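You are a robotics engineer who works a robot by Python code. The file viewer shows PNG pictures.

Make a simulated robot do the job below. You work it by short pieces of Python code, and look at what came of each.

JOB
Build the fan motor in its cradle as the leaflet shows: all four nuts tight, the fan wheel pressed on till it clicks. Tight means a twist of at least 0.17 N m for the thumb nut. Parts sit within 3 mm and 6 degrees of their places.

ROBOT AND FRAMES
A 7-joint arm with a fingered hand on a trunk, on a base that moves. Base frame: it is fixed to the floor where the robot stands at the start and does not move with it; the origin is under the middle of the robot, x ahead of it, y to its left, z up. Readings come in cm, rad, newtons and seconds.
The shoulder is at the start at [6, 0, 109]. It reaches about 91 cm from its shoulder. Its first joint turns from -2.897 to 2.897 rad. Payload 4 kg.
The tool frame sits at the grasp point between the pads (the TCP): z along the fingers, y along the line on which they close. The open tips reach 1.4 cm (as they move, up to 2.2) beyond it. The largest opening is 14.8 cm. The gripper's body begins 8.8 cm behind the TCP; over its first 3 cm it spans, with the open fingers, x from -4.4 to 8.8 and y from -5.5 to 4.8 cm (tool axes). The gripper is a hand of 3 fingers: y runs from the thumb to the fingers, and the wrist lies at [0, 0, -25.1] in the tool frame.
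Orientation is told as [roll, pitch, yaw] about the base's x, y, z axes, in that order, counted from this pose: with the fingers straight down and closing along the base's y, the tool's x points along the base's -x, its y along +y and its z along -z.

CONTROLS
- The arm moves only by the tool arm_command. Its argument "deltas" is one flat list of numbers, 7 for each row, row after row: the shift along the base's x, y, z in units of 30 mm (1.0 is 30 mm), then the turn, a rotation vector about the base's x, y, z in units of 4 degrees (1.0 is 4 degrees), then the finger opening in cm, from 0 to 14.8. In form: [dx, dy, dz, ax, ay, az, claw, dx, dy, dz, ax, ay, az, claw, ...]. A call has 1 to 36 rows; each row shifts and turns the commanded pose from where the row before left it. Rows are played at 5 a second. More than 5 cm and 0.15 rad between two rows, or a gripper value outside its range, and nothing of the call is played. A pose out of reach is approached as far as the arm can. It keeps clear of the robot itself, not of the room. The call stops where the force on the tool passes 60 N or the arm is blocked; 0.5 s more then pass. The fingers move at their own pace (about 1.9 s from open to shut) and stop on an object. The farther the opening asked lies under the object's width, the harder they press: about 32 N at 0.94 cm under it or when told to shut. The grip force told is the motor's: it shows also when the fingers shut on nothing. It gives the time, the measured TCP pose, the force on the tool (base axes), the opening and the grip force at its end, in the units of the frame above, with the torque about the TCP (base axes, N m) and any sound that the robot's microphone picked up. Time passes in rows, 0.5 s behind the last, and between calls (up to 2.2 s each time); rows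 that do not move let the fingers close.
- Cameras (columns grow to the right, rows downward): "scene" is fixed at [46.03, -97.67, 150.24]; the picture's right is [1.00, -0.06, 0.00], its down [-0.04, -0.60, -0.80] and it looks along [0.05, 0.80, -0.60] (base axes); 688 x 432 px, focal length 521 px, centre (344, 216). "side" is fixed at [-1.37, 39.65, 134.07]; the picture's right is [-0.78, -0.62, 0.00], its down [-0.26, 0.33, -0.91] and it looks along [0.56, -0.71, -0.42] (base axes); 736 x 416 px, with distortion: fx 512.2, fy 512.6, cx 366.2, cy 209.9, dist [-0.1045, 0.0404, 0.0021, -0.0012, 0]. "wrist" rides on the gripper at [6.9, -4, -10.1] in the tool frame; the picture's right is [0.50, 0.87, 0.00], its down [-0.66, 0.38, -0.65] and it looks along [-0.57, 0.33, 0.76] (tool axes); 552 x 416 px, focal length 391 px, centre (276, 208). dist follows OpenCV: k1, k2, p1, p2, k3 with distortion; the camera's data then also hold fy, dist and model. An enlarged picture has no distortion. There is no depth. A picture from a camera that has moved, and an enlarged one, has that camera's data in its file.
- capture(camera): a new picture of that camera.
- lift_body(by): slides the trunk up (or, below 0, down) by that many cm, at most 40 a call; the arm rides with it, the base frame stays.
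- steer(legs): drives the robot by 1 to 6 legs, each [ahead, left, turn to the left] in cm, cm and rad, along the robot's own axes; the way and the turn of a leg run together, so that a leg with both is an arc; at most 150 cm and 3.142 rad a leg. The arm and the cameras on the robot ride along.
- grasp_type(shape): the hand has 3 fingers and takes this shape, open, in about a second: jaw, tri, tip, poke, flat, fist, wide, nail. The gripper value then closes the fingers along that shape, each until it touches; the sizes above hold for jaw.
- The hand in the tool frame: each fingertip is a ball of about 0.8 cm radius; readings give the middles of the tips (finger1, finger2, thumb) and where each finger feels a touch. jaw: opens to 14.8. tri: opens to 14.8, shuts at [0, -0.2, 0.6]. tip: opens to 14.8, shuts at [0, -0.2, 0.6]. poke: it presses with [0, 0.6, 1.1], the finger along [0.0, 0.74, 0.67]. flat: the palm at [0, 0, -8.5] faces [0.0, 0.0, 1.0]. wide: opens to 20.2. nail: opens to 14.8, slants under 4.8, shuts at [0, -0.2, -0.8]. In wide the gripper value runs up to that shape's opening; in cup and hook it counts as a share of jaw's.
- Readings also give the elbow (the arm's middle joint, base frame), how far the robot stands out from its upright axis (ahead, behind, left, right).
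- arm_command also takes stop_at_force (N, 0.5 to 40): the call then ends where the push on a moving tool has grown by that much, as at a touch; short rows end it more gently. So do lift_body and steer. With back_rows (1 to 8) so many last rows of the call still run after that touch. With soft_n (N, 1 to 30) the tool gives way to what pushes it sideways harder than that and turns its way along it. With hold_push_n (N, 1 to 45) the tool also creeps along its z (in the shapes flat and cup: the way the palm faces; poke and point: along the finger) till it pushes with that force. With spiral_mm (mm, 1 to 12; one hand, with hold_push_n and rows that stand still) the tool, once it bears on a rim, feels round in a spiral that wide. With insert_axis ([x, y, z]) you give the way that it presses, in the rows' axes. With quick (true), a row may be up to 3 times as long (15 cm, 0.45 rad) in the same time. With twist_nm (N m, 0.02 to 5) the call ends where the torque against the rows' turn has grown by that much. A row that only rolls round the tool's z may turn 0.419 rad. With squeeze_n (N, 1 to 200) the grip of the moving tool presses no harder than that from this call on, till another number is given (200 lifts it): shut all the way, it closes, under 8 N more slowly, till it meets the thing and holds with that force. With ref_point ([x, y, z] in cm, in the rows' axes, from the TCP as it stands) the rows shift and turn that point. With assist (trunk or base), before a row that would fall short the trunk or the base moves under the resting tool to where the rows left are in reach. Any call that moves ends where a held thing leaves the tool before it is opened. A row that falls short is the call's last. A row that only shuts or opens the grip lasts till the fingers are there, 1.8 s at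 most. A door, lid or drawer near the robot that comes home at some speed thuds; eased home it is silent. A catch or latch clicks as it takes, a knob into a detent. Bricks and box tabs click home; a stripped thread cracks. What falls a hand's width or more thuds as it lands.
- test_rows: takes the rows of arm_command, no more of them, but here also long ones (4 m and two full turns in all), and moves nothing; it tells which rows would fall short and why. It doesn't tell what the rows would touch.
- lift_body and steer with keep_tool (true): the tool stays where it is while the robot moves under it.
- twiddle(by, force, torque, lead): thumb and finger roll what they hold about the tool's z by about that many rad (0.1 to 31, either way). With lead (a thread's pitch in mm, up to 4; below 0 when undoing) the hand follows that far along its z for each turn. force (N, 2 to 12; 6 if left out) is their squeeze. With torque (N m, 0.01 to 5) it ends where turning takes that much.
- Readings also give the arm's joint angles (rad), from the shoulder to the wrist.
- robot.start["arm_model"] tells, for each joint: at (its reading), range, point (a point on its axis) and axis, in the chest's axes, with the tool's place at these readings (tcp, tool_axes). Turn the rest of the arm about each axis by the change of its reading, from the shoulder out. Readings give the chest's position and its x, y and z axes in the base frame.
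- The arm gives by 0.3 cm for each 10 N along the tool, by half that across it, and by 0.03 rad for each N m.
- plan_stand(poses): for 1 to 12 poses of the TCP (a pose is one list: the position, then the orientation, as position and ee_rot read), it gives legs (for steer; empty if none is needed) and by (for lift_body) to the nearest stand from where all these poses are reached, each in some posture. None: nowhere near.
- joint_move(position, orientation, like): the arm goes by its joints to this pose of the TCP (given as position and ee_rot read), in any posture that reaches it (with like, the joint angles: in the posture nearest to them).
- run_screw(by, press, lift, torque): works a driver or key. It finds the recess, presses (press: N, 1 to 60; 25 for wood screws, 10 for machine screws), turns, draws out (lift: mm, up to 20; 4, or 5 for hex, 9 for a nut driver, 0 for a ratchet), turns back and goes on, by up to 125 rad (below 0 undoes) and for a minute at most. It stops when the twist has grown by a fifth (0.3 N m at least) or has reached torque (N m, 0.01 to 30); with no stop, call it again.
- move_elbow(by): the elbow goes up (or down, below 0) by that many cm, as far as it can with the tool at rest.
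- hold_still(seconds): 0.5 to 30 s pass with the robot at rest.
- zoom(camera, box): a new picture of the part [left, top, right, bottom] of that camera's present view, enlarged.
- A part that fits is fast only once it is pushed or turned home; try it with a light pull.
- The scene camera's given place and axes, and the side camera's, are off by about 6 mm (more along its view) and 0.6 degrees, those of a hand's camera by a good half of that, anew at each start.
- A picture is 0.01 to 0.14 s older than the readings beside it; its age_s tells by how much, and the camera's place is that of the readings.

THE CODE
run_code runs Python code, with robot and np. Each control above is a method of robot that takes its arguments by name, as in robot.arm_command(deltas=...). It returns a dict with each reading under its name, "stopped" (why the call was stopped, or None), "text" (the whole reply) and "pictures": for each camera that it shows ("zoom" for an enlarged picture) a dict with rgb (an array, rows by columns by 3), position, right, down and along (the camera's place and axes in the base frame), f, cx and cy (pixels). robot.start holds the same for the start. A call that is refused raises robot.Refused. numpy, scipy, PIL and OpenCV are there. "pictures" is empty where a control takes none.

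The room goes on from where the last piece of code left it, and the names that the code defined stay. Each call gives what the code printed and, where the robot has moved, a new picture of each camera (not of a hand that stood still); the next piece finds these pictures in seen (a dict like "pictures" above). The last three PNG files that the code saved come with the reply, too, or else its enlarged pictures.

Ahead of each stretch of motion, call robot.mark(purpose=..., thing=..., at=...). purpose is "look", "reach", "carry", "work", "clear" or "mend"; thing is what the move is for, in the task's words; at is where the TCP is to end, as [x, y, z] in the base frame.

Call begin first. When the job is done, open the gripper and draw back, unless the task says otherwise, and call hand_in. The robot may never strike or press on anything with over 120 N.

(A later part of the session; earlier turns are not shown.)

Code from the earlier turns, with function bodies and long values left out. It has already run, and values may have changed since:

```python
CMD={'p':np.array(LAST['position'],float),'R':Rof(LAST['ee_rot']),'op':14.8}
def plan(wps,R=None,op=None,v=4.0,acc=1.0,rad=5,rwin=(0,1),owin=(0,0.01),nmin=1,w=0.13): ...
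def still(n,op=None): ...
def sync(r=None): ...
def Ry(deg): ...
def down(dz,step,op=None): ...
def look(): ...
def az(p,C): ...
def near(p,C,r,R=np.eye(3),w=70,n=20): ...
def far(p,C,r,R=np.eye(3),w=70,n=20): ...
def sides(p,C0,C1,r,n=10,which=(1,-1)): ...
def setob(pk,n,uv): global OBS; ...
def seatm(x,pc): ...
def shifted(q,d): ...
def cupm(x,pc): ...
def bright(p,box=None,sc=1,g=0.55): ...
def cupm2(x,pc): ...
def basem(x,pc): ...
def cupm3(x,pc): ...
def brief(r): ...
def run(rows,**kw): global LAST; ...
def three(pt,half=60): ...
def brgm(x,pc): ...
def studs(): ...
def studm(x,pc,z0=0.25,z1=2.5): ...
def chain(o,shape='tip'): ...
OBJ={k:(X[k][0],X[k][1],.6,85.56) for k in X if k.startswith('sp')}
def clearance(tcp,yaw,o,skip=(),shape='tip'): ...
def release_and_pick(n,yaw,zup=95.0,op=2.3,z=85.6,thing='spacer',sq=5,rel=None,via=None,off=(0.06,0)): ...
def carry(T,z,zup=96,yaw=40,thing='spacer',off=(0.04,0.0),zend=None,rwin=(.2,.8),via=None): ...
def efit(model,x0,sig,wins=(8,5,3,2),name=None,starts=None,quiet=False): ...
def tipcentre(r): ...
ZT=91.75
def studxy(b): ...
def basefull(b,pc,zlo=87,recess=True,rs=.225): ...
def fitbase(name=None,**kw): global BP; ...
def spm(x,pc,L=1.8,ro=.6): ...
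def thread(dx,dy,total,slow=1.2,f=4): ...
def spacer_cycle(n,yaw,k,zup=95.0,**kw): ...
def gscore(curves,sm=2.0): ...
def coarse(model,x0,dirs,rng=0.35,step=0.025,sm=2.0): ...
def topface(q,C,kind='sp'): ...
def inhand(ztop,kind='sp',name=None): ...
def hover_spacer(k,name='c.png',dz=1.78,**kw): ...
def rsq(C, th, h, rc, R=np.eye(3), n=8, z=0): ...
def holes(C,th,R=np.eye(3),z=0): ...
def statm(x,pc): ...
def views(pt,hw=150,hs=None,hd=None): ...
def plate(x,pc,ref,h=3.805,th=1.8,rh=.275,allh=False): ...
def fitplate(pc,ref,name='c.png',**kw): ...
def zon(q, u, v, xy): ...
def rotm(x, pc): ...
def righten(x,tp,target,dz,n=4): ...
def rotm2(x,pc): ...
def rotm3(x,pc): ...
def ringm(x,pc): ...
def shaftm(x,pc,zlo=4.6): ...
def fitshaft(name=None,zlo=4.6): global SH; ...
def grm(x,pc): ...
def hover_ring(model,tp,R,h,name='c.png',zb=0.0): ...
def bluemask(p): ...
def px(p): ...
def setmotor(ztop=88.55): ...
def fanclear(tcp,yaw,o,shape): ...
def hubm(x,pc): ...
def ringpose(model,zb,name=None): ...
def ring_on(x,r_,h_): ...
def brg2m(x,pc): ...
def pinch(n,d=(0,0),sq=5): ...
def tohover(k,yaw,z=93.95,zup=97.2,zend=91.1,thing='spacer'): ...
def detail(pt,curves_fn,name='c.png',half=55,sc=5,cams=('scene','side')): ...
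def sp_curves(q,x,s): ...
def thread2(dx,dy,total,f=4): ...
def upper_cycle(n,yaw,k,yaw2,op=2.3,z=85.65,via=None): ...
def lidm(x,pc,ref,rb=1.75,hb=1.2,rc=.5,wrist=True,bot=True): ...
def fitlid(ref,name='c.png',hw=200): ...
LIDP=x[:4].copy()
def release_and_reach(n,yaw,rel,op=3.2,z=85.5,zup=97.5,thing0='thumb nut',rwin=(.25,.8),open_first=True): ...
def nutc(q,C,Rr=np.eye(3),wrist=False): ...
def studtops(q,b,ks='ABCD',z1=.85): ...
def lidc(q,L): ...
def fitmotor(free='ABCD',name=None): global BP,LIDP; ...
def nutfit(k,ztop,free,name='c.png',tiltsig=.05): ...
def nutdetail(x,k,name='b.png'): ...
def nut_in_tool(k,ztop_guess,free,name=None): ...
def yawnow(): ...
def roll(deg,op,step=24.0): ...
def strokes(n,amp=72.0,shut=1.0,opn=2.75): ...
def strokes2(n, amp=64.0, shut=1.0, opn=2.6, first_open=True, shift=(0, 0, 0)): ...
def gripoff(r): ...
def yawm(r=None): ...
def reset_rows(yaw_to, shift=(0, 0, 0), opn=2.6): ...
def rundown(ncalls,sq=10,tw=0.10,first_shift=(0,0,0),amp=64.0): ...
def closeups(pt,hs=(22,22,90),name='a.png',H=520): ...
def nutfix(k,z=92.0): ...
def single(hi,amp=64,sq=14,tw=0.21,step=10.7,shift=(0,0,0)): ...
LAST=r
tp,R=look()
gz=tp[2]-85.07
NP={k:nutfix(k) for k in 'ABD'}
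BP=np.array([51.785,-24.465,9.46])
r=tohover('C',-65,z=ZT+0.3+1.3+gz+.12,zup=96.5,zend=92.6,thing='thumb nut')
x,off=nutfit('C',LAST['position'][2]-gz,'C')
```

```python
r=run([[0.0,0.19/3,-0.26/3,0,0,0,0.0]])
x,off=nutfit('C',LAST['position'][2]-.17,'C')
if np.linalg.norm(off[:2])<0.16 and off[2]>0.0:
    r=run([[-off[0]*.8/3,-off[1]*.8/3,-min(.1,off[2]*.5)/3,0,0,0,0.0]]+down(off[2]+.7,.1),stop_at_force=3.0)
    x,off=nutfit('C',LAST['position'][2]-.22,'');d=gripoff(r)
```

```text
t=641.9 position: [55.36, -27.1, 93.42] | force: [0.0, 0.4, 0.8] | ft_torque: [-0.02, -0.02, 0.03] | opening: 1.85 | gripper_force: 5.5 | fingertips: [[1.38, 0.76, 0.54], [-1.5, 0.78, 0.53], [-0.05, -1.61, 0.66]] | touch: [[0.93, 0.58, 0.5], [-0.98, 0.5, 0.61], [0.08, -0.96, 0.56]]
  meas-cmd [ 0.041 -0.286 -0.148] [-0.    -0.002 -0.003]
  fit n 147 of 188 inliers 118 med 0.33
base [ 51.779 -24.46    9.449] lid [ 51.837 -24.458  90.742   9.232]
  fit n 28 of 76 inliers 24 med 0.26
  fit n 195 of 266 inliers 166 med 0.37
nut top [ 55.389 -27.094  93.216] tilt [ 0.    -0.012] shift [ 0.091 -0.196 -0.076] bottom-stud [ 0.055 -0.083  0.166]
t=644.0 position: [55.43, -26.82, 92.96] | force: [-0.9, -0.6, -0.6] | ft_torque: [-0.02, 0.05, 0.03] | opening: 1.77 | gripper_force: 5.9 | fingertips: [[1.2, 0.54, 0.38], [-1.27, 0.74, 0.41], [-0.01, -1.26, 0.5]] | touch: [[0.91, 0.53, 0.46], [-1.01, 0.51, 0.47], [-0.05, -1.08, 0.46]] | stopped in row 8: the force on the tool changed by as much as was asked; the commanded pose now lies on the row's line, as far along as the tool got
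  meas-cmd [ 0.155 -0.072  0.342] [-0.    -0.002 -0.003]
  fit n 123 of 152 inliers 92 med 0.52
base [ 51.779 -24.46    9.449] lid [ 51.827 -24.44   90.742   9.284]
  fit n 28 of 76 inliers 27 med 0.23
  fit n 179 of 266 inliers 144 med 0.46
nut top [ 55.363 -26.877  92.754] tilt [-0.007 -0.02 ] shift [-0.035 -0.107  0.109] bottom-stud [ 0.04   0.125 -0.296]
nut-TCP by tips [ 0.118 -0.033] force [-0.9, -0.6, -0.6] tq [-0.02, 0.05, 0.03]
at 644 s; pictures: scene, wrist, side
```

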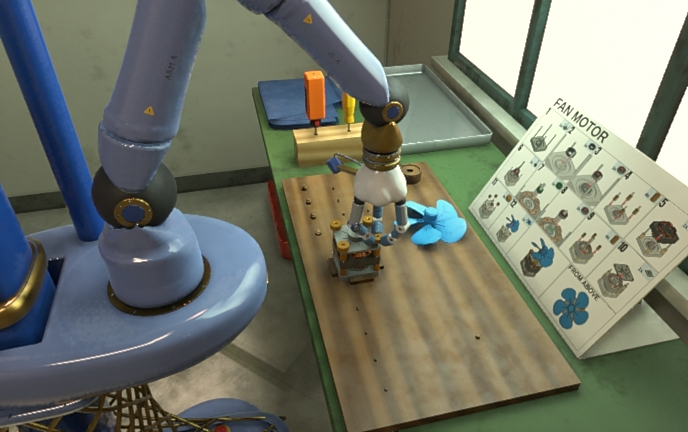

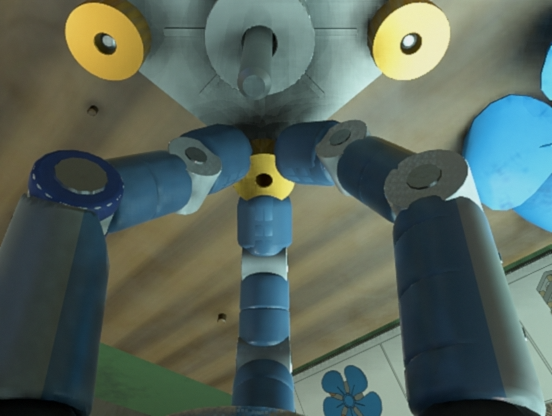

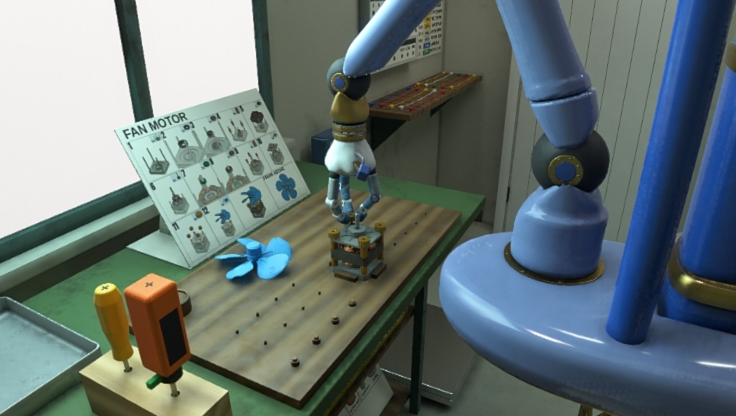

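```python
r=run([[0.0,-0.07/3,-0.05/3,0,0,0,0.0]]+down(0.4,.1),stop_at_force=3.5)
x,off=nutfit('C',LAST['position'][2]-.25,'');d=gripoff(r)
```

```text
t=645.4 position: [55.27, -26.97, 92.5] | force: [-0.8, -0.2, 0.5] | ft_torque: [0.01, 0.02, 0.0] | opening: 1.71 | gripper_force: 5.6 | fingertips: [[1.2, 0.65, 0.37], [-1.27, 0.74, 0.41], [-0.01, -1.26, 0.5]] | touch: [[0.91, 0.52, 0.39], [-1.04, 0.49, 0.34], [0.02, -1.0, 0.51]]
  meas-cmd [-0.005 -0.152 -0.01 ] [-0.    -0.002 -0.003]
  fit n 117 of 152 inliers 100 med 0.28
base [ 51.779 -24.46    9.449] lid [ 51.831 -24.446  90.742   9.105]
  fit n 28 of 76 inliers 27 med 0.26
  fit n 174 of 266 inliers 153 med 0.38
nut top [ 55.365 -27.015  92.338] tilt [-0.005 -0.007] shift [ 0.13  -0.124 -0.101] bottom-stud [ 0.024 -0.009 -0.712]
nut-TCP by tips [ 0.121 -0.006] force [-0.8, -0.2, 0.5] tq [0.01, 0.02, 0.0]
at 645 s; pictures: scene, wrist, side
```

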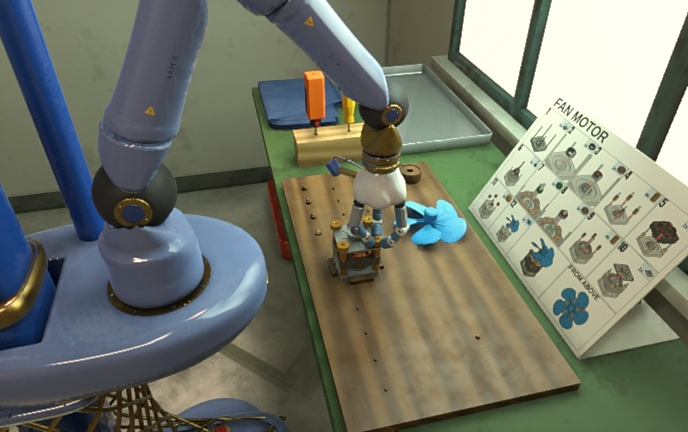

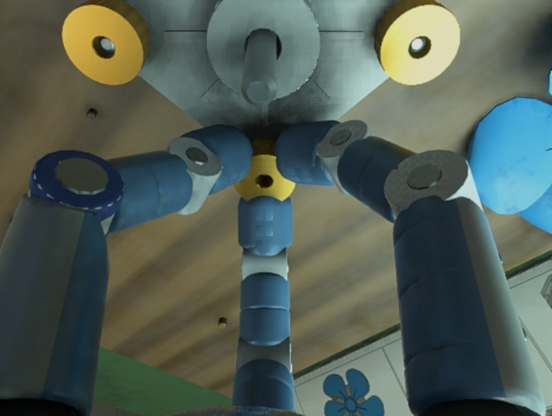

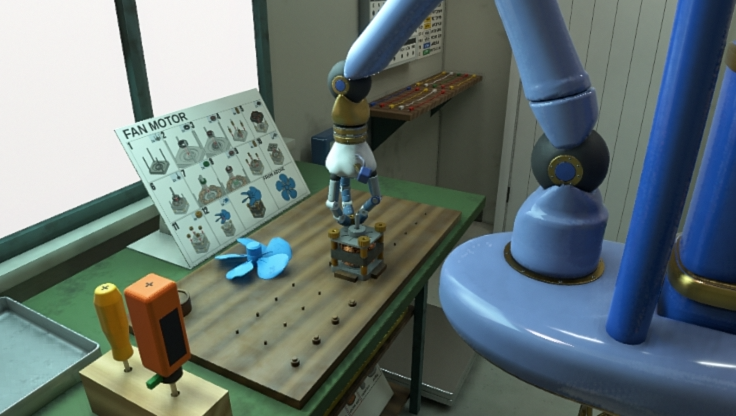

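```python
robot.mark(purpose='work',thing='thumb nut',at=[55.35,-27.0,92.35])
rows=roll(-32.5,0.0)+strokes2(4,shut=0.8,shift=(0.05,-0.02,0))
r=run(rows,squeeze_n=8,twist_nm=0.12)
print(r['stopped'],yawnow(),yawm());d=gripoff(r)
fitmotor('');BP=np.array([LIDP[0]-0.05,LIDP[1],LIDP[3]+0.3]);xa=nutfix('C',92.28)
```

```text
t=658.8 position: [55.45, -27.06, 92.53] | force: [-0.8, -0.3, -0.6] | ft_torque: [-0.03, 0.0, 0.04] | opening: 1.79 | gripper_force: 8.0 | fingertips: [[1.5, 0.79, 0.62], [-1.43, 0.81, 0.58], [0.0, -1.58, 0.58]] | touch: [[0.9, 0.56, 0.63], [-0.87, 0.4, 0.55], [0.04, -1.05, 0.62]]
  meas-cmd [ 0.125 -0.222  0.02 ] [-0.005  0.002 -0.   ]
None -97.49999999999989 -97.51741673126611
nut-TCP by tips [0.064 0.022] force [-0.8, -0.3, -0.6] tq [-0.03, 0.0, 0.04]
  fit n 121 of 152 inliers 107 med 0.27
base [ 51.779 -24.46    9.449] lid [ 51.834 -24.446  90.742   9.238]
  fit n 118 of 128 inliers 108 med 0.28
C [ 55.365 -27.042  92.284]
at 659 s; pictures: scene, wrist, side, 939_zoom.png, 940_zoom.png, 941_zoom.png
```

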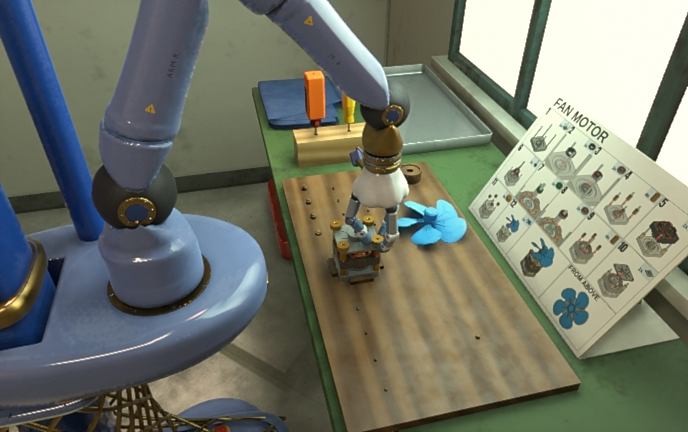

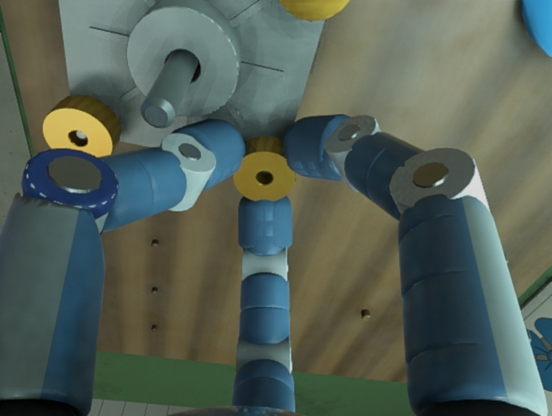

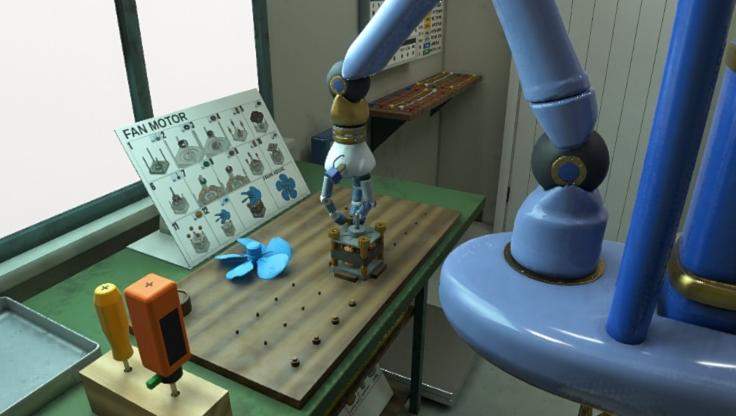

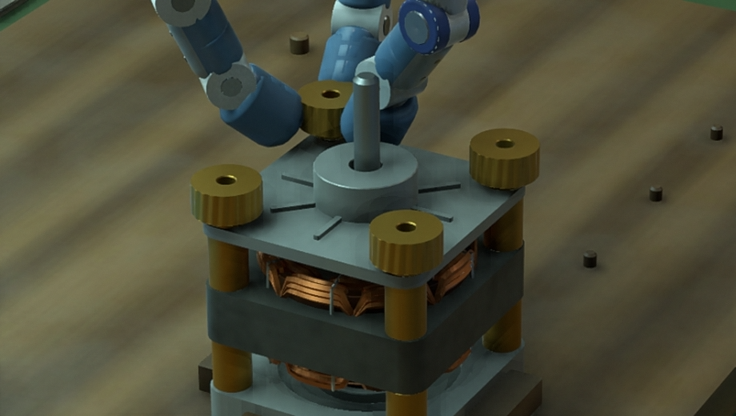

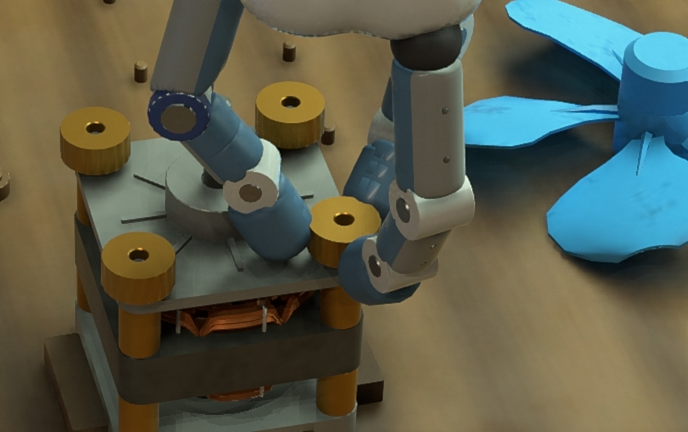

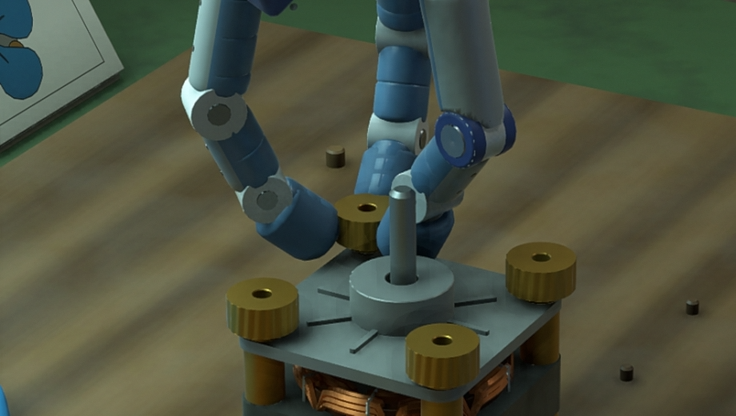

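```python
r=rundown(2,sq=9,first_shift=(0.0,0.0,-0.08))
if not r['stopped']: r=rundown(2,sq=9,first_shift=(0.0,0.0,-0.08))
fitmotor('');BP=np.array([LIDP[0]-0.05,LIDP[1],LIDP[3]+0.3]);xa=nutfix('C',92.06)
closeups(np.r_[studxy(BP)['C'],91.6],(18,18,80))
```

```text
t=671.3 position: [55.36, -27.0, 92.43] | force: [-2.1, -1.2, 0.2] | ft_torque: [0.05, -0.05, 0.05] | opening: 2.02 | gripper_force: 5.8 | fingertips: [[1.52, 0.8, 0.55], [-1.39, 0.82, 0.52], [0.01, -1.67, 0.48]] | touch: [[1.07, 0.51, 0.45], [-0.9, 0.43, 0.43], [0.0, -1.12, 0.48]]
  meas-cmd [ 0.035 -0.162 -0.   ] [-0.004  0.005 -0.007]
nut-TCP by tips [0.005 0.059] force [-2.1, -1.2, 0.2] tq [0.05, -0.05, 0.05]
t=683.8 position: [55.4, -26.93, 92.48] | force: [-1.1, -0.4, -0.3] | ft_torque: [0.0, -0.01, 0.01] | opening: 1.8 | gripper_force: 9.0 | fingertips: [[1.52, 0.82, 0.68], [-1.36, 0.82, 0.62], [0.01, -1.67, 0.48]] | touch: [[0.96, 0.54, 0.64], [-0.83, 0.45, 0.49], [-0.07, -1.06, 0.5]]
  meas-cmd [ 0.075 -0.092  0.05 ] [-0.002 -0.003 -0.007]
nut-TCP by tips [0.002 0.081] force [-1.1, -0.4, -0.3] tq [0.0, -0.01, 0.01]
1 None -97.49999999999969 -97.91848718785769
t=696.8 position: [55.39, -26.93, 92.48] | force: [-3.2, -0.2, 0.7] | ft_torque: [0.0, 0.03, 0.01] | opening: 1.5 | gripper_force: 8.8 | fingertips: [[1.5, 0.74, 0.51], [-1.41, 0.77, 0.63], [-0.02, -1.58, 0.62]] | touch: [[1.02, 0.56, 0.59], [-0.92, 0.58, 0.63], [-0.11, -1.11, 0.66]]
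  meas-cmd [ 0.065 -0.092  0.13 ] [-0.003  0.005 -0.006]
nut-TCP by tips [0.045 0.032] force [-3.2, -0.2, 0.7] tq [0.0, 0.03, 0.01]
t=710.0 position: [55.24, -26.87, 92.53] | force: [0.3, 0.4, 0.0] | ft_torque: [0.0, 0.0, 0.04] | opening: 1.93 | gripper_force: 9.5 | fingertips: [[1.35, 0.72, 0.6], [-1.27, 0.87, 0.49], [-0.03, -1.64, 0.51]] | touch: [[0.91, 0.53, 0.62], [-0.88, 0.55, 0.55], [0.0, -1.09, 0.55]]
  meas-cmd [-0.085 -0.032  0.18 ] [ 0.     0.003 -0.007]
nut-TCP by tips [-0.069  0.   ] force [0.3, 0.4, 0.0] tq [0.0, 0.0, 0.04]
1 None -97.49999999999943 -97.91848718785769
  fit n 124 of 152 inliers 102 med 0.27
base [ 51.784 -24.446   9.538] lid [ 51.854 -24.431  90.742   9.464]
  fit n 113 of 128 inliers 101 med 0.27
C [ 55.4   -26.99   92.054]
at 710 s; pictures: scene, wrist, side, a.png
```

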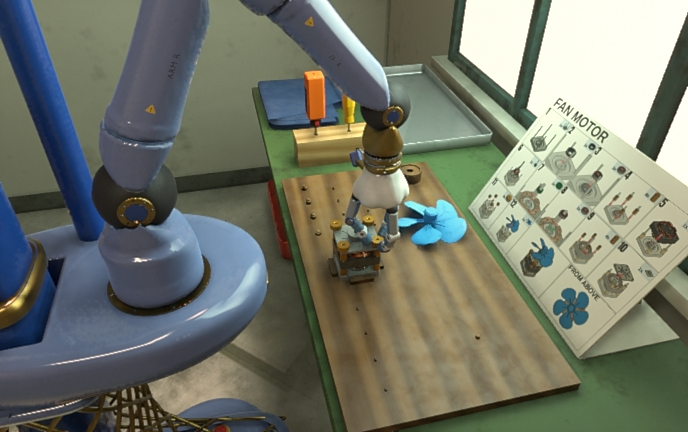

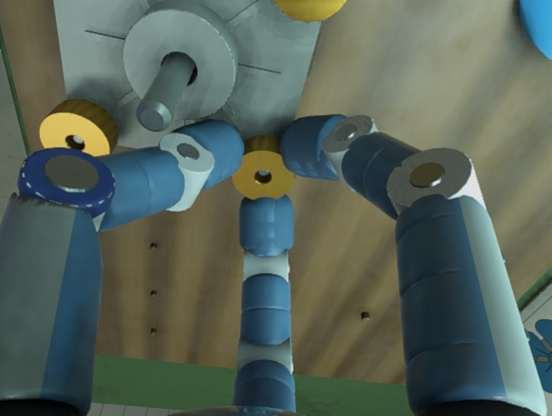

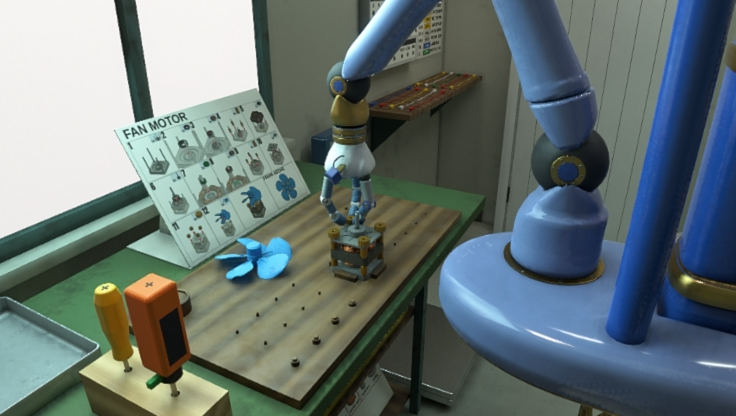

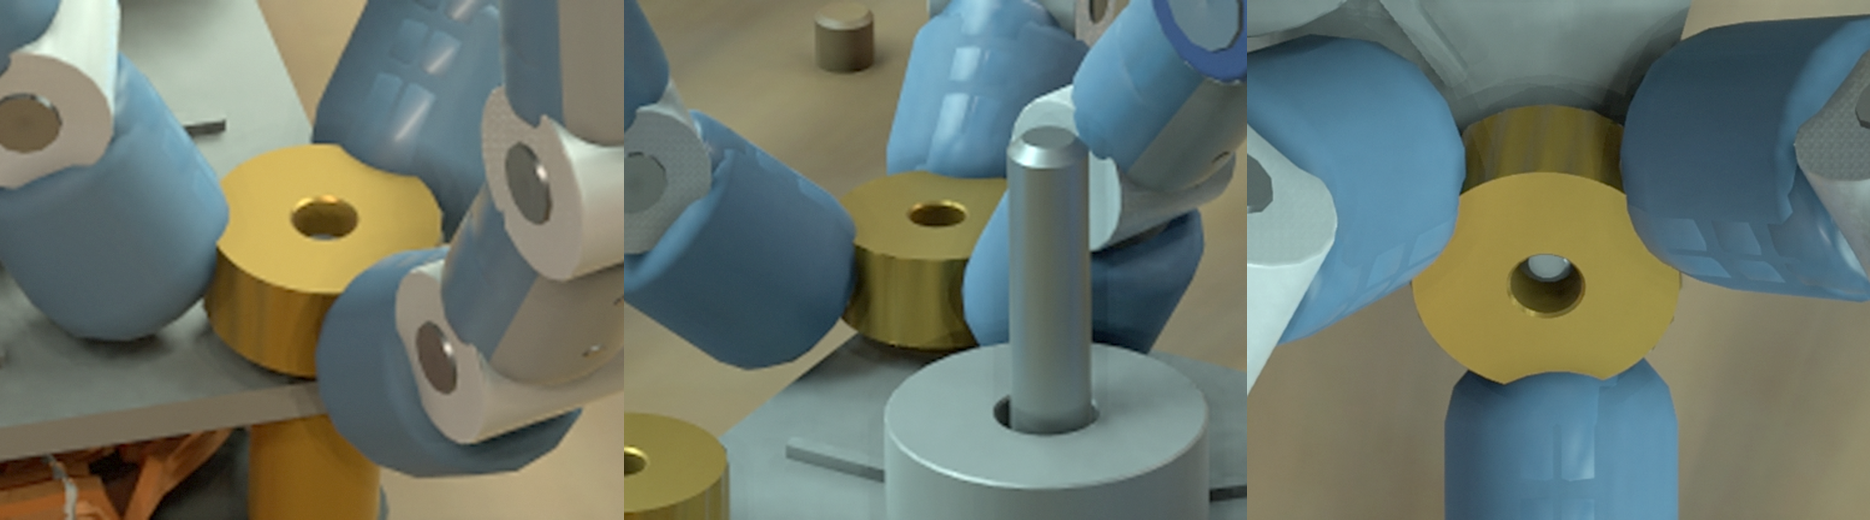

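```python
for i in range(6):
    r=single(-33.5,sq=12,tw=0.09,step=16.01,shift=(-0.03,0.0,-0.15) if i==0 else (0,0,0))
    if r['stopped'] or 'heard' in r['text'] or r['ft_torque'][2]>0.085: break
print(i,r['stopped'],yawm())
```

```text
t=712.4 position: [55.27, -26.98, 92.41] | force: [0.7, 0.3, 1.2] | ft_torque: [0.01, -0.01, 0.0] | opening: 2.65 | gripper_force: 0.1 | fingertips: [[1.76, 1.02, 0.52], [-1.78, 1.06, 0.62], [0.03, -2.0, 0.48]]
  meas-cmd [-0.025 -0.142  0.21 ] [ 0.001  0.001 -0.005]
t=714.5 position: [55.45, -27.07, 92.25] | force: [0.7, -0.4, 0.2] | ft_torque: [0.02, 0.08, -0.02] | opening: 0.87 | gripper_force: 8.2 | fingertips: [[1.1, 0.6, 0.6], [-1.1, 0.62, 0.64], [0.02, -1.23, 0.57]] | touch: [[0.95, 0.49, 0.56], [-0.84, 0.44, 0.63], [-0.04, -1.06, 0.57]]
  meas-cmd [ 0.155 -0.232  0.05 ] [ 0.001  0.001 -0.004]
nut-TCP by tips [ 0.018 -0.008] force [0.7, -0.4, 0.2] tq [0.02, 0.08, -0.02]
t=716.6 position: [55.41, -27.08, 92.26] | force: [1.0, -0.3, -0.3] | ft_torque: [0.02, 0.01, -0.03] | opening: 2.79 | gripper_force: 0.0 | fingertips: [[1.85, 1.12, 0.52], [-1.79, 0.98, 0.57], [0.07, -2.09, 0.57]]
  meas-cmd [ 0.115 -0.242  0.06 ] [ 0.001 -0.001 -0.001]
t=718.5 position: [55.31, -26.96, 92.16] | force: [-0.2, 0.2, 0.9] | ft_torque: [-0.01, 0.1, -0.02] | opening: 1.47 | gripper_force: 9.4 | fingertips: [[1.11, 0.56, 0.53], [-1.03, 0.59, 0.48], [-0.02, -1.35, 0.47]] | touch: [[0.96, 0.47, 0.44], [-0.94, 0.5, 0.5], [-0.06, -1.05, 0.52]]
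  meas-cmd [ 0.015 -0.122 -0.04 ] [-0.003  0.002 -0.005]
nut-TCP by tips [-0.086  0.043] force [-0.2, 0.2, 0.9] tq [-0.01, 0.1, -0.02]
t=720.6 position: [55.48, -27.06, 92.24] | force: [0.5, -0.1, 0.9] | ft_torque: [0.03, 0.03, 0.02] | opening: 2.65 | gripper_force: 0.1 | fingertips: [[1.77, 0.93, 0.57], [-1.8, 1.01, 0.54], [-0.05, -2.05, 0.61]]
  meas-cmd [ 0.185 -0.222  0.04 ] [-0.002  0.    -0.001]
t=722.3 position: [55.24, -26.97, 92.18] | force: [1.1, 0.9, 2.7] | ft_torque: [0.01, 0.04, -0.05] | opening: 1.17 | gripper_force: 12.1 | fingertips: [[1.06, 0.83, 0.37], [-1.2, 0.58, 0.54], [0.06, -1.23, 0.48]] | touch: [[0.93, 0.68, 0.49], [-1.02, 0.51, 0.5], [0.07, -1.09, 0.46]]
  meas-cmd [-0.055 -0.132 -0.02 ] [-0.004  0.001 -0.004]
nut-TCP by tips [ 0.071 -0.01 ] force [1.1, 0.9, 2.7] tq [0.01, 0.04, -0.05]
t=724.5 position: [55.2, -26.96, 92.21] | force: [0.2, 1.0, 1.3] | ft_torque: [0.01, 0.0, 0.0] | opening: 2.59 | gripper_force: 0.2 | fingertips: [[1.85, 1.15, 0.64], [-1.85, 1.03, 0.59], [0.04, -2.09, 0.68]] | touch: [[1.81, 1.07, 1.33], -, -]
  meas-cmd [-0.095 -0.122  0.01 ] [-0.002 -0.003 -0.001]
t=726.4 position: [55.28, -26.97, 92.21] | force: [1.6, 0.5, 0.2] | ft_torque: [0.03, -0.01, 0.01] | opening: 1.13 | gripper_force: 8.0 | fingertips: [[1.07, 0.67, 0.7], [-1.06, 0.53, 0.45], [0.08, -1.23, 0.44]] | touch: [[0.88, 0.62, 0.61], [-0.99, 0.39, 0.53], [0.07, -1.14, 0.54]]
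  meas-cmd [-0.015 -0.132  0.01 ] [-0.002 -0.002 -0.01 ]
nut-TCP by tips [0.003 0.045] force [1.6, 0.5, 0.2] tq [0.03, -0.01, 0.01]
t=728.5 position: [55.44, -26.88, 92.4] | force: [1.2, 0.2, 0.6] | ft_torque: [0.02, 0.02, 0.04] | opening: 2.66 | gripper_force: 0.0 | fingertips: [[1.8, 1.06, 0.55], [-1.77, 1.14, 0.56], [-0.01, -1.98, 0.62]]
  meas-cmd [ 0.145 -0.042  0.2  ] [ 0.    -0.005 -0.003]
t=730.5 position: [55.31, -26.95, 92.27] | force: [-2.8, 1.8, 1.0] | ft_torque: [-0.01, 0.0, -0.05] | opening: 1.17 | gripper_force: 12.0 | fingertips: [[1.31, 0.03, 0.55], [-1.11, 0.6, 0.49], [0.04, -1.13, 0.52]] | touch: [[1.13, 0.09, 0.6], [-0.99, 0.51, 0.46], [-0.04, -1.06, 0.47]]
  meas-cmd [ 0.015 -0.112  0.07 ] [-0.003 -0.001 -0.01 ]
nut-TCP by tips [0.134 0.037] force [-2.8, 1.8, 1.0] tq [-0.01, 0.0, -0.05]
t=733.1 position: [55.33, -26.85, 92.33] | force: [-0.1, 0.5, 0.8] | ft_torque: [0.0, -0.01, 0.0] | opening: 2.54 | gripper_force: 0.1 | fingertips: [[1.84, 1.07, 0.59], [-1.84, 0.93, 0.6], [0.01, -2.03, 0.66]]
  meas-cmd [ 0.035 -0.012  0.13 ] [ 0.    -0.004 -0.   ]
t=734.9 position: [55.23, -26.95, 92.19] | force: [-0.3, 4.5, 3.7] | ft_torque: [0.05, 0.0, -0.01] | opening: 1.32 | gripper_force: 12.5 | fingertips: [[1.19, 0.13, 0.31], [-0.64, 1.18, 0.43], [0.02, -1.21, 0.5]] | touch: [[0.91, 0.08, 0.38], [-0.61, 0.95, 0.45], [-0.04, -0.98, 0.53]]
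  meas-cmd [-0.065 -0.112 -0.01 ] [-0.004  0.002 -0.007]
nut-TCP by tips [ 0.04  -0.078] force [-0.3, 4.5, 3.7] tq [0.05, 0.0, -0.01]
5 None -97.91848718785769
at 735 s; pictures: scene, wrist, side
```

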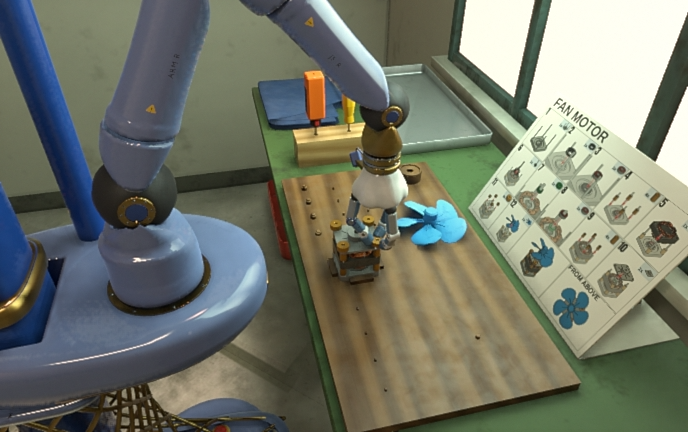

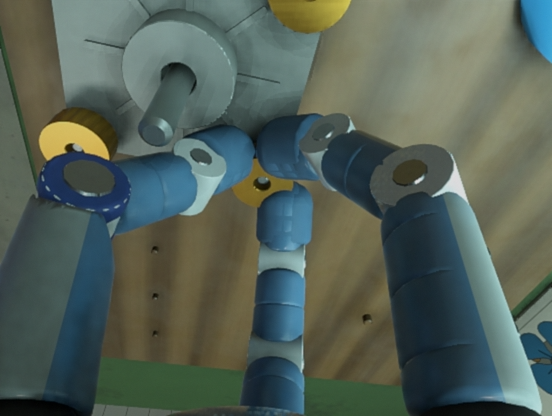

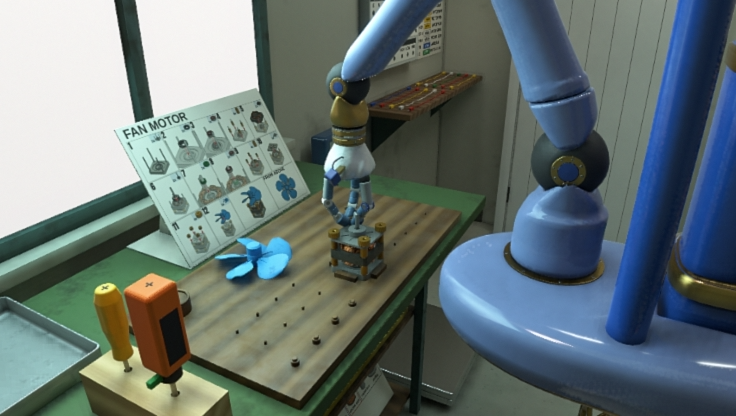

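```python
print(LAST['text'])
fitmotor('');BP=np.array([LIDP[0]-0.05,LIDP[1],LIDP[3]+0.3]);xa=nutfix('C',92.0);look()
closeups(np.r_[studxy(BP)['C'],91.6],(18,18,80))
```

```text
t: 734.9
position: [55.23, -26.95, 92.19]
ee_rot: [-0.001, -0.004, -1.709]
force: [-0.3, 4.5, 3.7]
ft_torque: [0.05, 0.0, -0.01]
opening: 1.32
gripper_force: 12.5
shape: tip
fingertips: [[1.19, 0.13, 0.31], [-0.64, 1.18, 0.43], [0.02, -1.21, 0.5]]
touch: [[0.91, 0.08, 0.38], [-0.61, 0.95, 0.45], [-0.04, -0.98, 0.53]]
joint angles: [-0.098, 0.307, -0.059, 2.15, 0.024, 0.688, 0.347]
elbow: [32.67, -31.43, 140.22]
joints allow a turn about the tool's z of: [3.665, -4.363]
trunk travel left (down, up): [-52.6, 6.4]
robot x, y, heading: [13.31, -36.65, 0.185]
stands out: [47.9, 32.8, 32.4, 32.5]
chest position: [13.41, -36.31, 109.08]
chest axes: [[0.9828, 0.1846, 0.0001], [-0.1846, 0.9828, -0.0004], [-0.0001, 0.0004, 1.0]]
  fit n 122 of 152 inliers 91 med 0.51
base [ 51.804 -24.431   9.764] lid [ 51.82  -24.469  90.742   8.954]
  fit n 98 of 128 inliers 84 med 0.36
C [ 55.354 -27.044  91.99 ]
at 735 s; pictures: a.png
```

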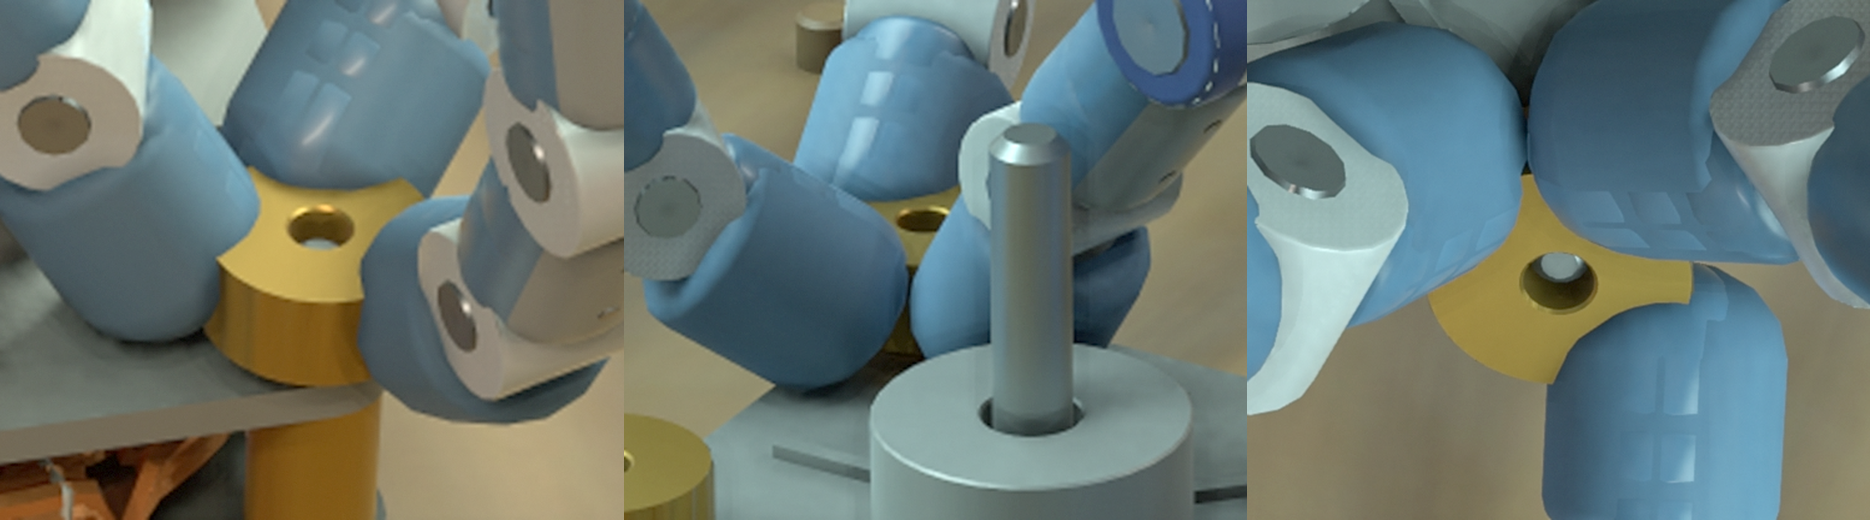

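```python
r=run(reset_rows(-33.5,(0.03,0.0,0.2)))
r=run([[0,0,0,0,0,0,0.0]],squeeze_n=13);d=gripoff(r)
print(np.linalg.norm(np.array(r['fingertips'])[:,:2],axis=1))
```

```text
t=738.1 position: [55.34, -27.01, 92.31] | force: [0.0, 0.2, -0.8] | ft_torque: [-0.03, -0.04, 0.01] | opening: 2.61 | gripper_force: 0.2 | fingertips: [[1.78, 0.97, 0.58], [-1.78, 1.17, 0.58], [-0.06, -2.09, 0.49]]
  meas-cmd [ 0.015 -0.172 -0.09 ] [-0.004 -0.004 -0.004]
t=739.0 position: [55.39, -27.0, 92.32] | force: [0.1, 0.2, -0.1] | mean force: [0.03, 0.16, 0.17] | ft_torque: [0.0, -0.01, 0.06] | opening: 1.8 | gripper_force: 9.0 | fingertips: [[1.34, 0.82, 0.54], [-1.42, 0.74, 0.62], [-0.08, -1.67, 0.51]] | touch: [[0.96, 0.54, 0.6], [-0.87, 0.51, 0.58], [-0.04, -1.11, 0.5]]
  meas-cmd [ 0.065 -0.162 -0.08 ] [-0.006 -0.003 -0.004]
nut-TCP by tips [-0.018 -0.056] force [0.1, 0.2, -0.1] tq [0.0, -0.01, 0.06]
[1.571 1.601 1.672]
at 739 s; pictures: scene, wrist, side
```

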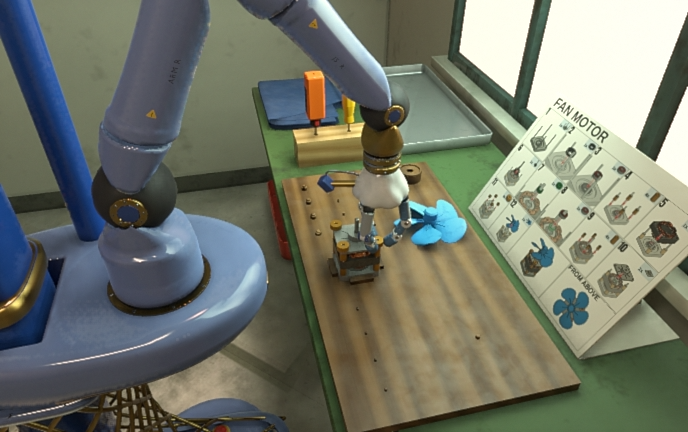

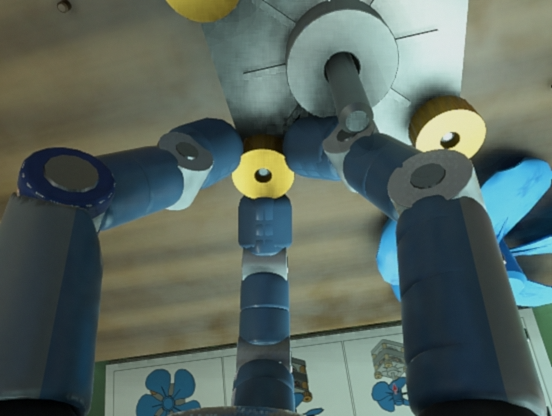

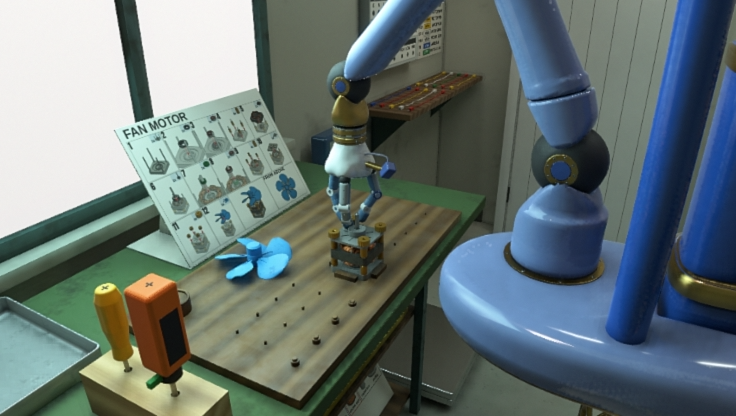

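```python
r=run(roll(-64,0.0,6.41),squeeze_n=14,twist_nm=0.21)
print(r['stopped'],yawm());d=gripoff(r)
if r['stopped']:
    r=robot.hold_still(seconds=0.5);LAST=r;print(r['t'],r['position'],r['ft_torque'],r.get('mean force'),r['fingertips'],[s for s in r['text'].split('\n') if 'heard' in s or 'stopped' in s])
```

```text
t=742.4 position: [55.27, -26.92, 92.36] | force: [0.8, -0.5, 0.8] | ft_torque: [0.02, 0.01, 0.19] | opening: 1.83 | gripper_force: 14.5 | fingertips: [[1.3, 0.68, 0.53], [-1.5, 0.56, 0.43], [-0.06, -1.56, 0.53]] | touch: [[0.76, 0.47, 0.47], [-0.95, 0.44, 0.56], [0.01, -1.13, 0.5]] | stopped in row 8: the torque grew by the amount asked; the commanded pose is now the measured one
  meas-cmd [-0.055 -0.082 -0.04 ] [-0.003  0.002  0.339]
stopped in row 8: the torque grew by the amount asked; the commanded pose is now the measured one -78.0941474763312
nut-TCP by tips [-0.004 -0.075] force [0.8, -0.5, 0.8] tq [0.02, 0.01, 0.19]
742.9 [55.27, -26.93, 92.36] [0.01, -0.03, 0.17] [0.26, -0.4, 0.72] [[1.3, 0.68, 0.53], [-1.53, 0.79, 0.46], [-0.06, -1.56, 0.53]] []
at 743 s; pictures: scene, wrist, side
```

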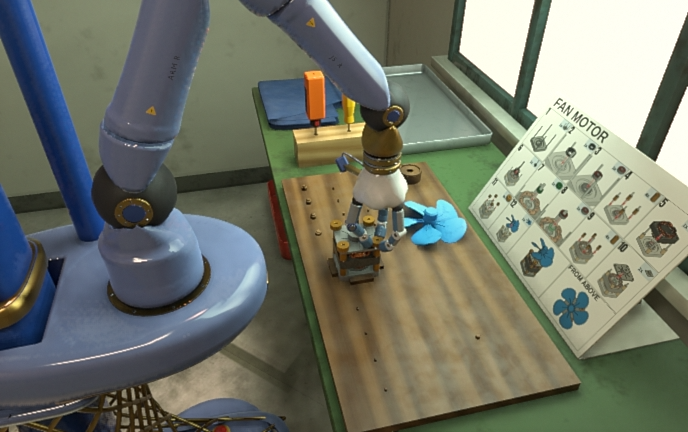

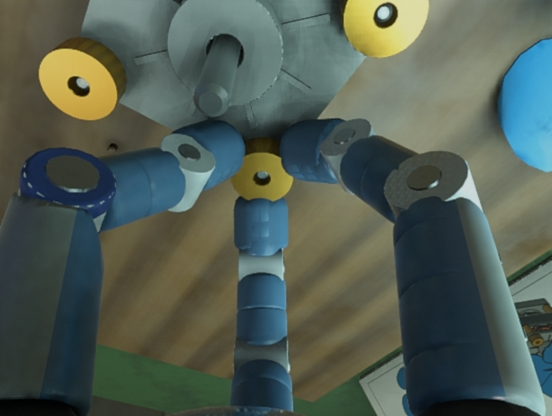

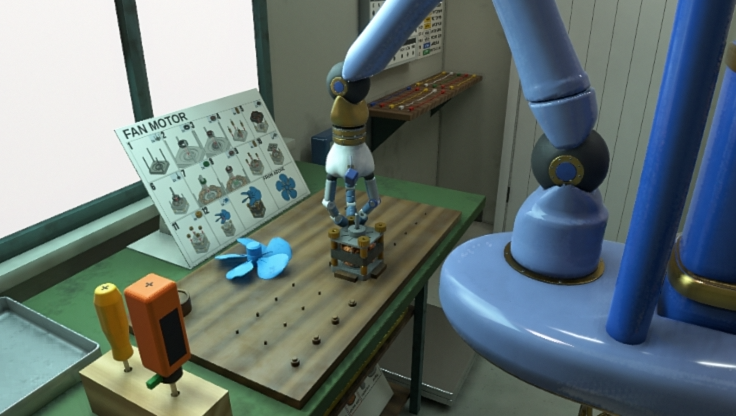

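```python
sync()
r=run(roll(-18,0.0,3.0),squeeze_n=15,twist_nm=0.07)
print(r['stopped'],yawm());d=gripoff(r)
for i in range(2):
    r=robot.hold_still(seconds=0.5);LAST=r;print(r['t'],r['position'],r['ft_torque'],r.get('mean force'),r['fingertips'],[s for s in r['text'].split('\n') if 'heard' in s or 'stopped' in s])
```

```text
t=744.6 position: [55.37, -26.86, 92.22] | force: [0.3, -0.8, 0.2] | ft_torque: [0.02, -0.02, 0.17] | opening: 1.86 | gripper_force: 14.4 | fingertips: [[1.42, 0.71, 0.64], [-1.37, 0.84, 0.53], [-0.06, -1.56, 0.53]] | touch: [[0.97, 0.5, 0.59], [-0.93, 0.5, 0.47], [0.16, -1.05, 0.54]] | stopped in row 5: the torque grew by the amount asked; the commanded pose is now the measured one
  meas-cmd [ 0.1   0.07 -0.14] [ 0.002 -0.001  0.131]
stopped in row 5: the torque grew by the amount asked; the commanded pose is now the measured one -88.57927512722527
nut-TCP by tips [ 0.025 -0.009] force [0.3, -0.8, 0.2] tq [0.02, -0.02, 0.17]
745.1 [55.37, -26.86, 92.22] [0.05, 0.03, 0.25] [0.03, -0.55, 0.33] [[1.42, 0.71, 0.64], [-1.37, 0.84, 0.53], [-0.06, -1.56, 0.53]] []
745.6 [55.36, -26.85, 92.22] [0.01, -0.06, 0.23] [-0.19, -0.05, 0.83] [[1.42, 0.71, 0.64], [-1.37, 0.84, 0.53], [-0.06, -1.56, 0.53]] []
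at 746 s; pictures: scene, wrist, side
```

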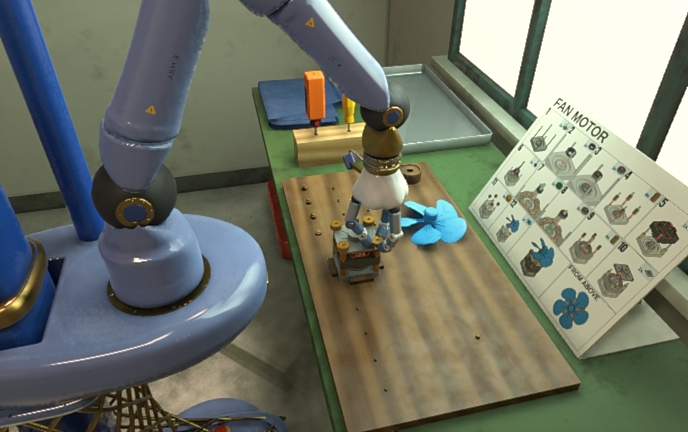

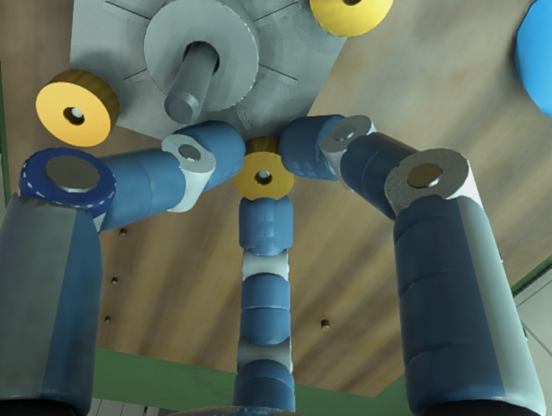

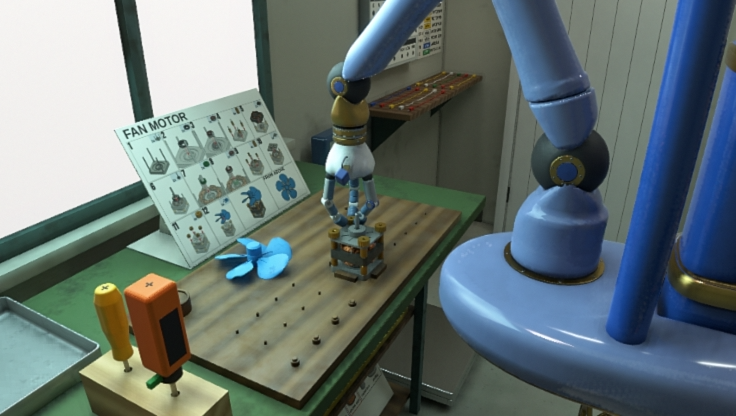

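```python
sync()
r=run(roll(-7,0.0,2.4),squeeze_n=15,twist_nm=0.08)
print(r['stopped'],yawm());d=gripoff(r)
r=robot.hold_still(seconds=0.5);LAST=r;print(r['t'],r['position'],r['ft_torque'],r.get('mean force'),r['fingertips'],[s for s in r['text'].split('\n') if 'heard' in s or 'stopped' in s])
```

```text
t=746.6 position: [55.38, -26.84, 92.24] | force: [-1.6, 1.1, 1.2] | ft_torque: [0.0, 0.0, 0.26] | opening: 1.86 | gripper_force: 15.0 | fingertips: [[1.42, 0.71, 0.64], [-1.37, 0.84, 0.53], [-0.06, -1.56, 0.53]] | touch: [[0.88, 0.47, 0.58], [-0.93, 0.55, 0.44], [0.07, -1.09, 0.49]]
  meas-cmd [0.02 0.01 0.02] [ 0.001 -0.     0.003]
None -95.39747288928207
nut-TCP by tips [ 0.024 -0.012] force [-1.6, 1.1, 1.2] tq [0.0, 0.0, 0.26]
747.1 [55.36, -26.84, 92.23] [0.01, 0.0, 0.29] [-0.99, -0.31, 0.19] [[1.42, 0.67, 0.48], [-1.37, 0.84, 0.53], [-0.06, -1.56, 0.53]] []
at 747 s; pictures: scene, wrist, side
```

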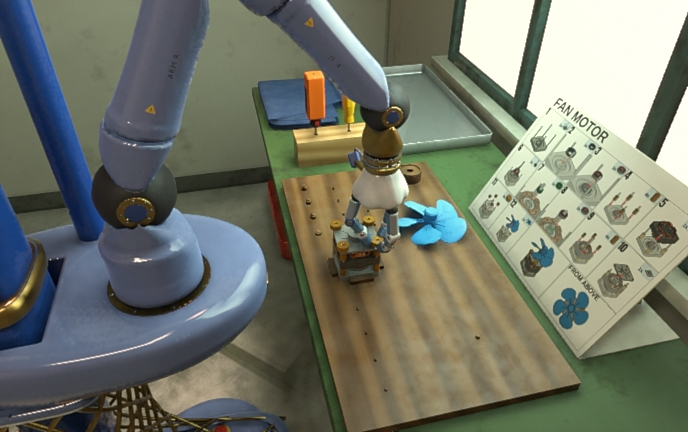

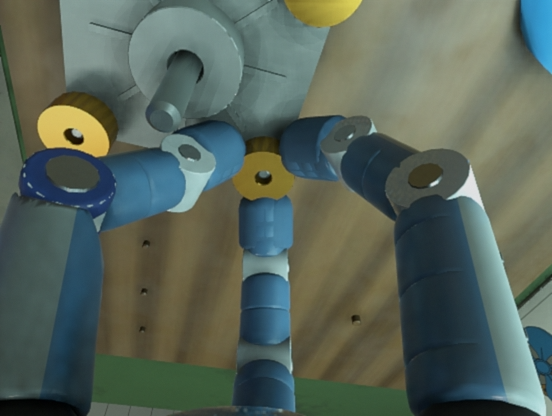

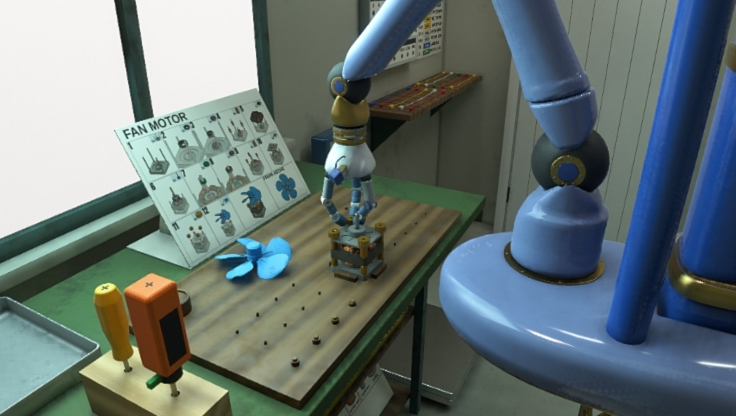

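```python
sync();fitmotor('');BP=np.array([LIDP[0]-0.05,LIDP[1],LIDP[3]+0.3]);xb=nutfix('B',92.0)
p0=CMD['p'].copy()
robot.mark(purpose='clear',thing='thumb nut',at=[p0[0],p0[1],97.3])
r=run([[0,0,0,0,0,0,2.6]])
robot.mark(purpose='mend',thing='thumb nut',at=[xb[0],xb[1],92.38])
t=xb[:2]+[0.0,0.05]
r=run(plan([[p0[0],p0[1],97.9],[t[0],t[1],97.9],[t[0],t[1],92.5]],R=Ry(-74),op=2.9,v=3,acc=.7,rad=[1.5,1.5],rwin=(.3,.65),owin=(.3,.5)))
x,o=nut_in_tool('B',92.0,'')
```

```text
fit n 117 of 152 inliers 92 med 0.44
base [ 51.77  -24.469   9.254] lid [ 51.832 -24.444  90.742   8.873]
  fit n 127 of 128 inliers 121 med 0.25
B [ 54.371 -20.914  91.994]
t=748.4 position: [55.39, -26.84, 92.23] | force: [1.0, -0.3, 0.1] | mean force: [-0.41, -0.23, 0.12] | ft_torque: [0.01, -0.04, 0.02] | opening: 2.6 | gripper_force: 0.3 | fingertips: [[1.76, 1.08, 0.63], [-1.66, 1.05, 0.63], [0.06, -1.97, 0.5]]
  meas-cmd [0.03 0.   0.  ] [ 0.     0.001 -0.01 ]
t=751.4 position: [54.41, -21.03, 92.66] | force: [0.6, 0.0, 0.7] | ft_torque: [-0.01, 0.02, 0.0] | opening: 3.03 | gripper_force: 0.0 | fingertips: [[1.91, 1.1, 0.56], [-1.94, 1.21, 0.58], [-0.07, -2.29, 0.55]]
  meas-cmd [ 0.039 -0.166  0.16 ] [-0.002  0.    -0.008]
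  fit n 119 of 152 inliers 103 med 0.32
base [ 51.782 -24.444   9.173] lid [ 51.836 -24.478  90.742   8.851]
  fit n 49 of 76 inliers 44 med 0.21
  fit n 227 of 266 inliers 204 med 0.23
nut top [ 54.362 -20.926  92.016] tilt [-0.005 -0.006] shift [ 0.009 -0.173 -0.141] bottom-stud [ 0.018 -0.047 -1.034]
nut-tool [-0.107  0.275 -0.481] tool [ 54.469 -21.201  92.496]
at 751 s; pictures: scene, wrist, side
```

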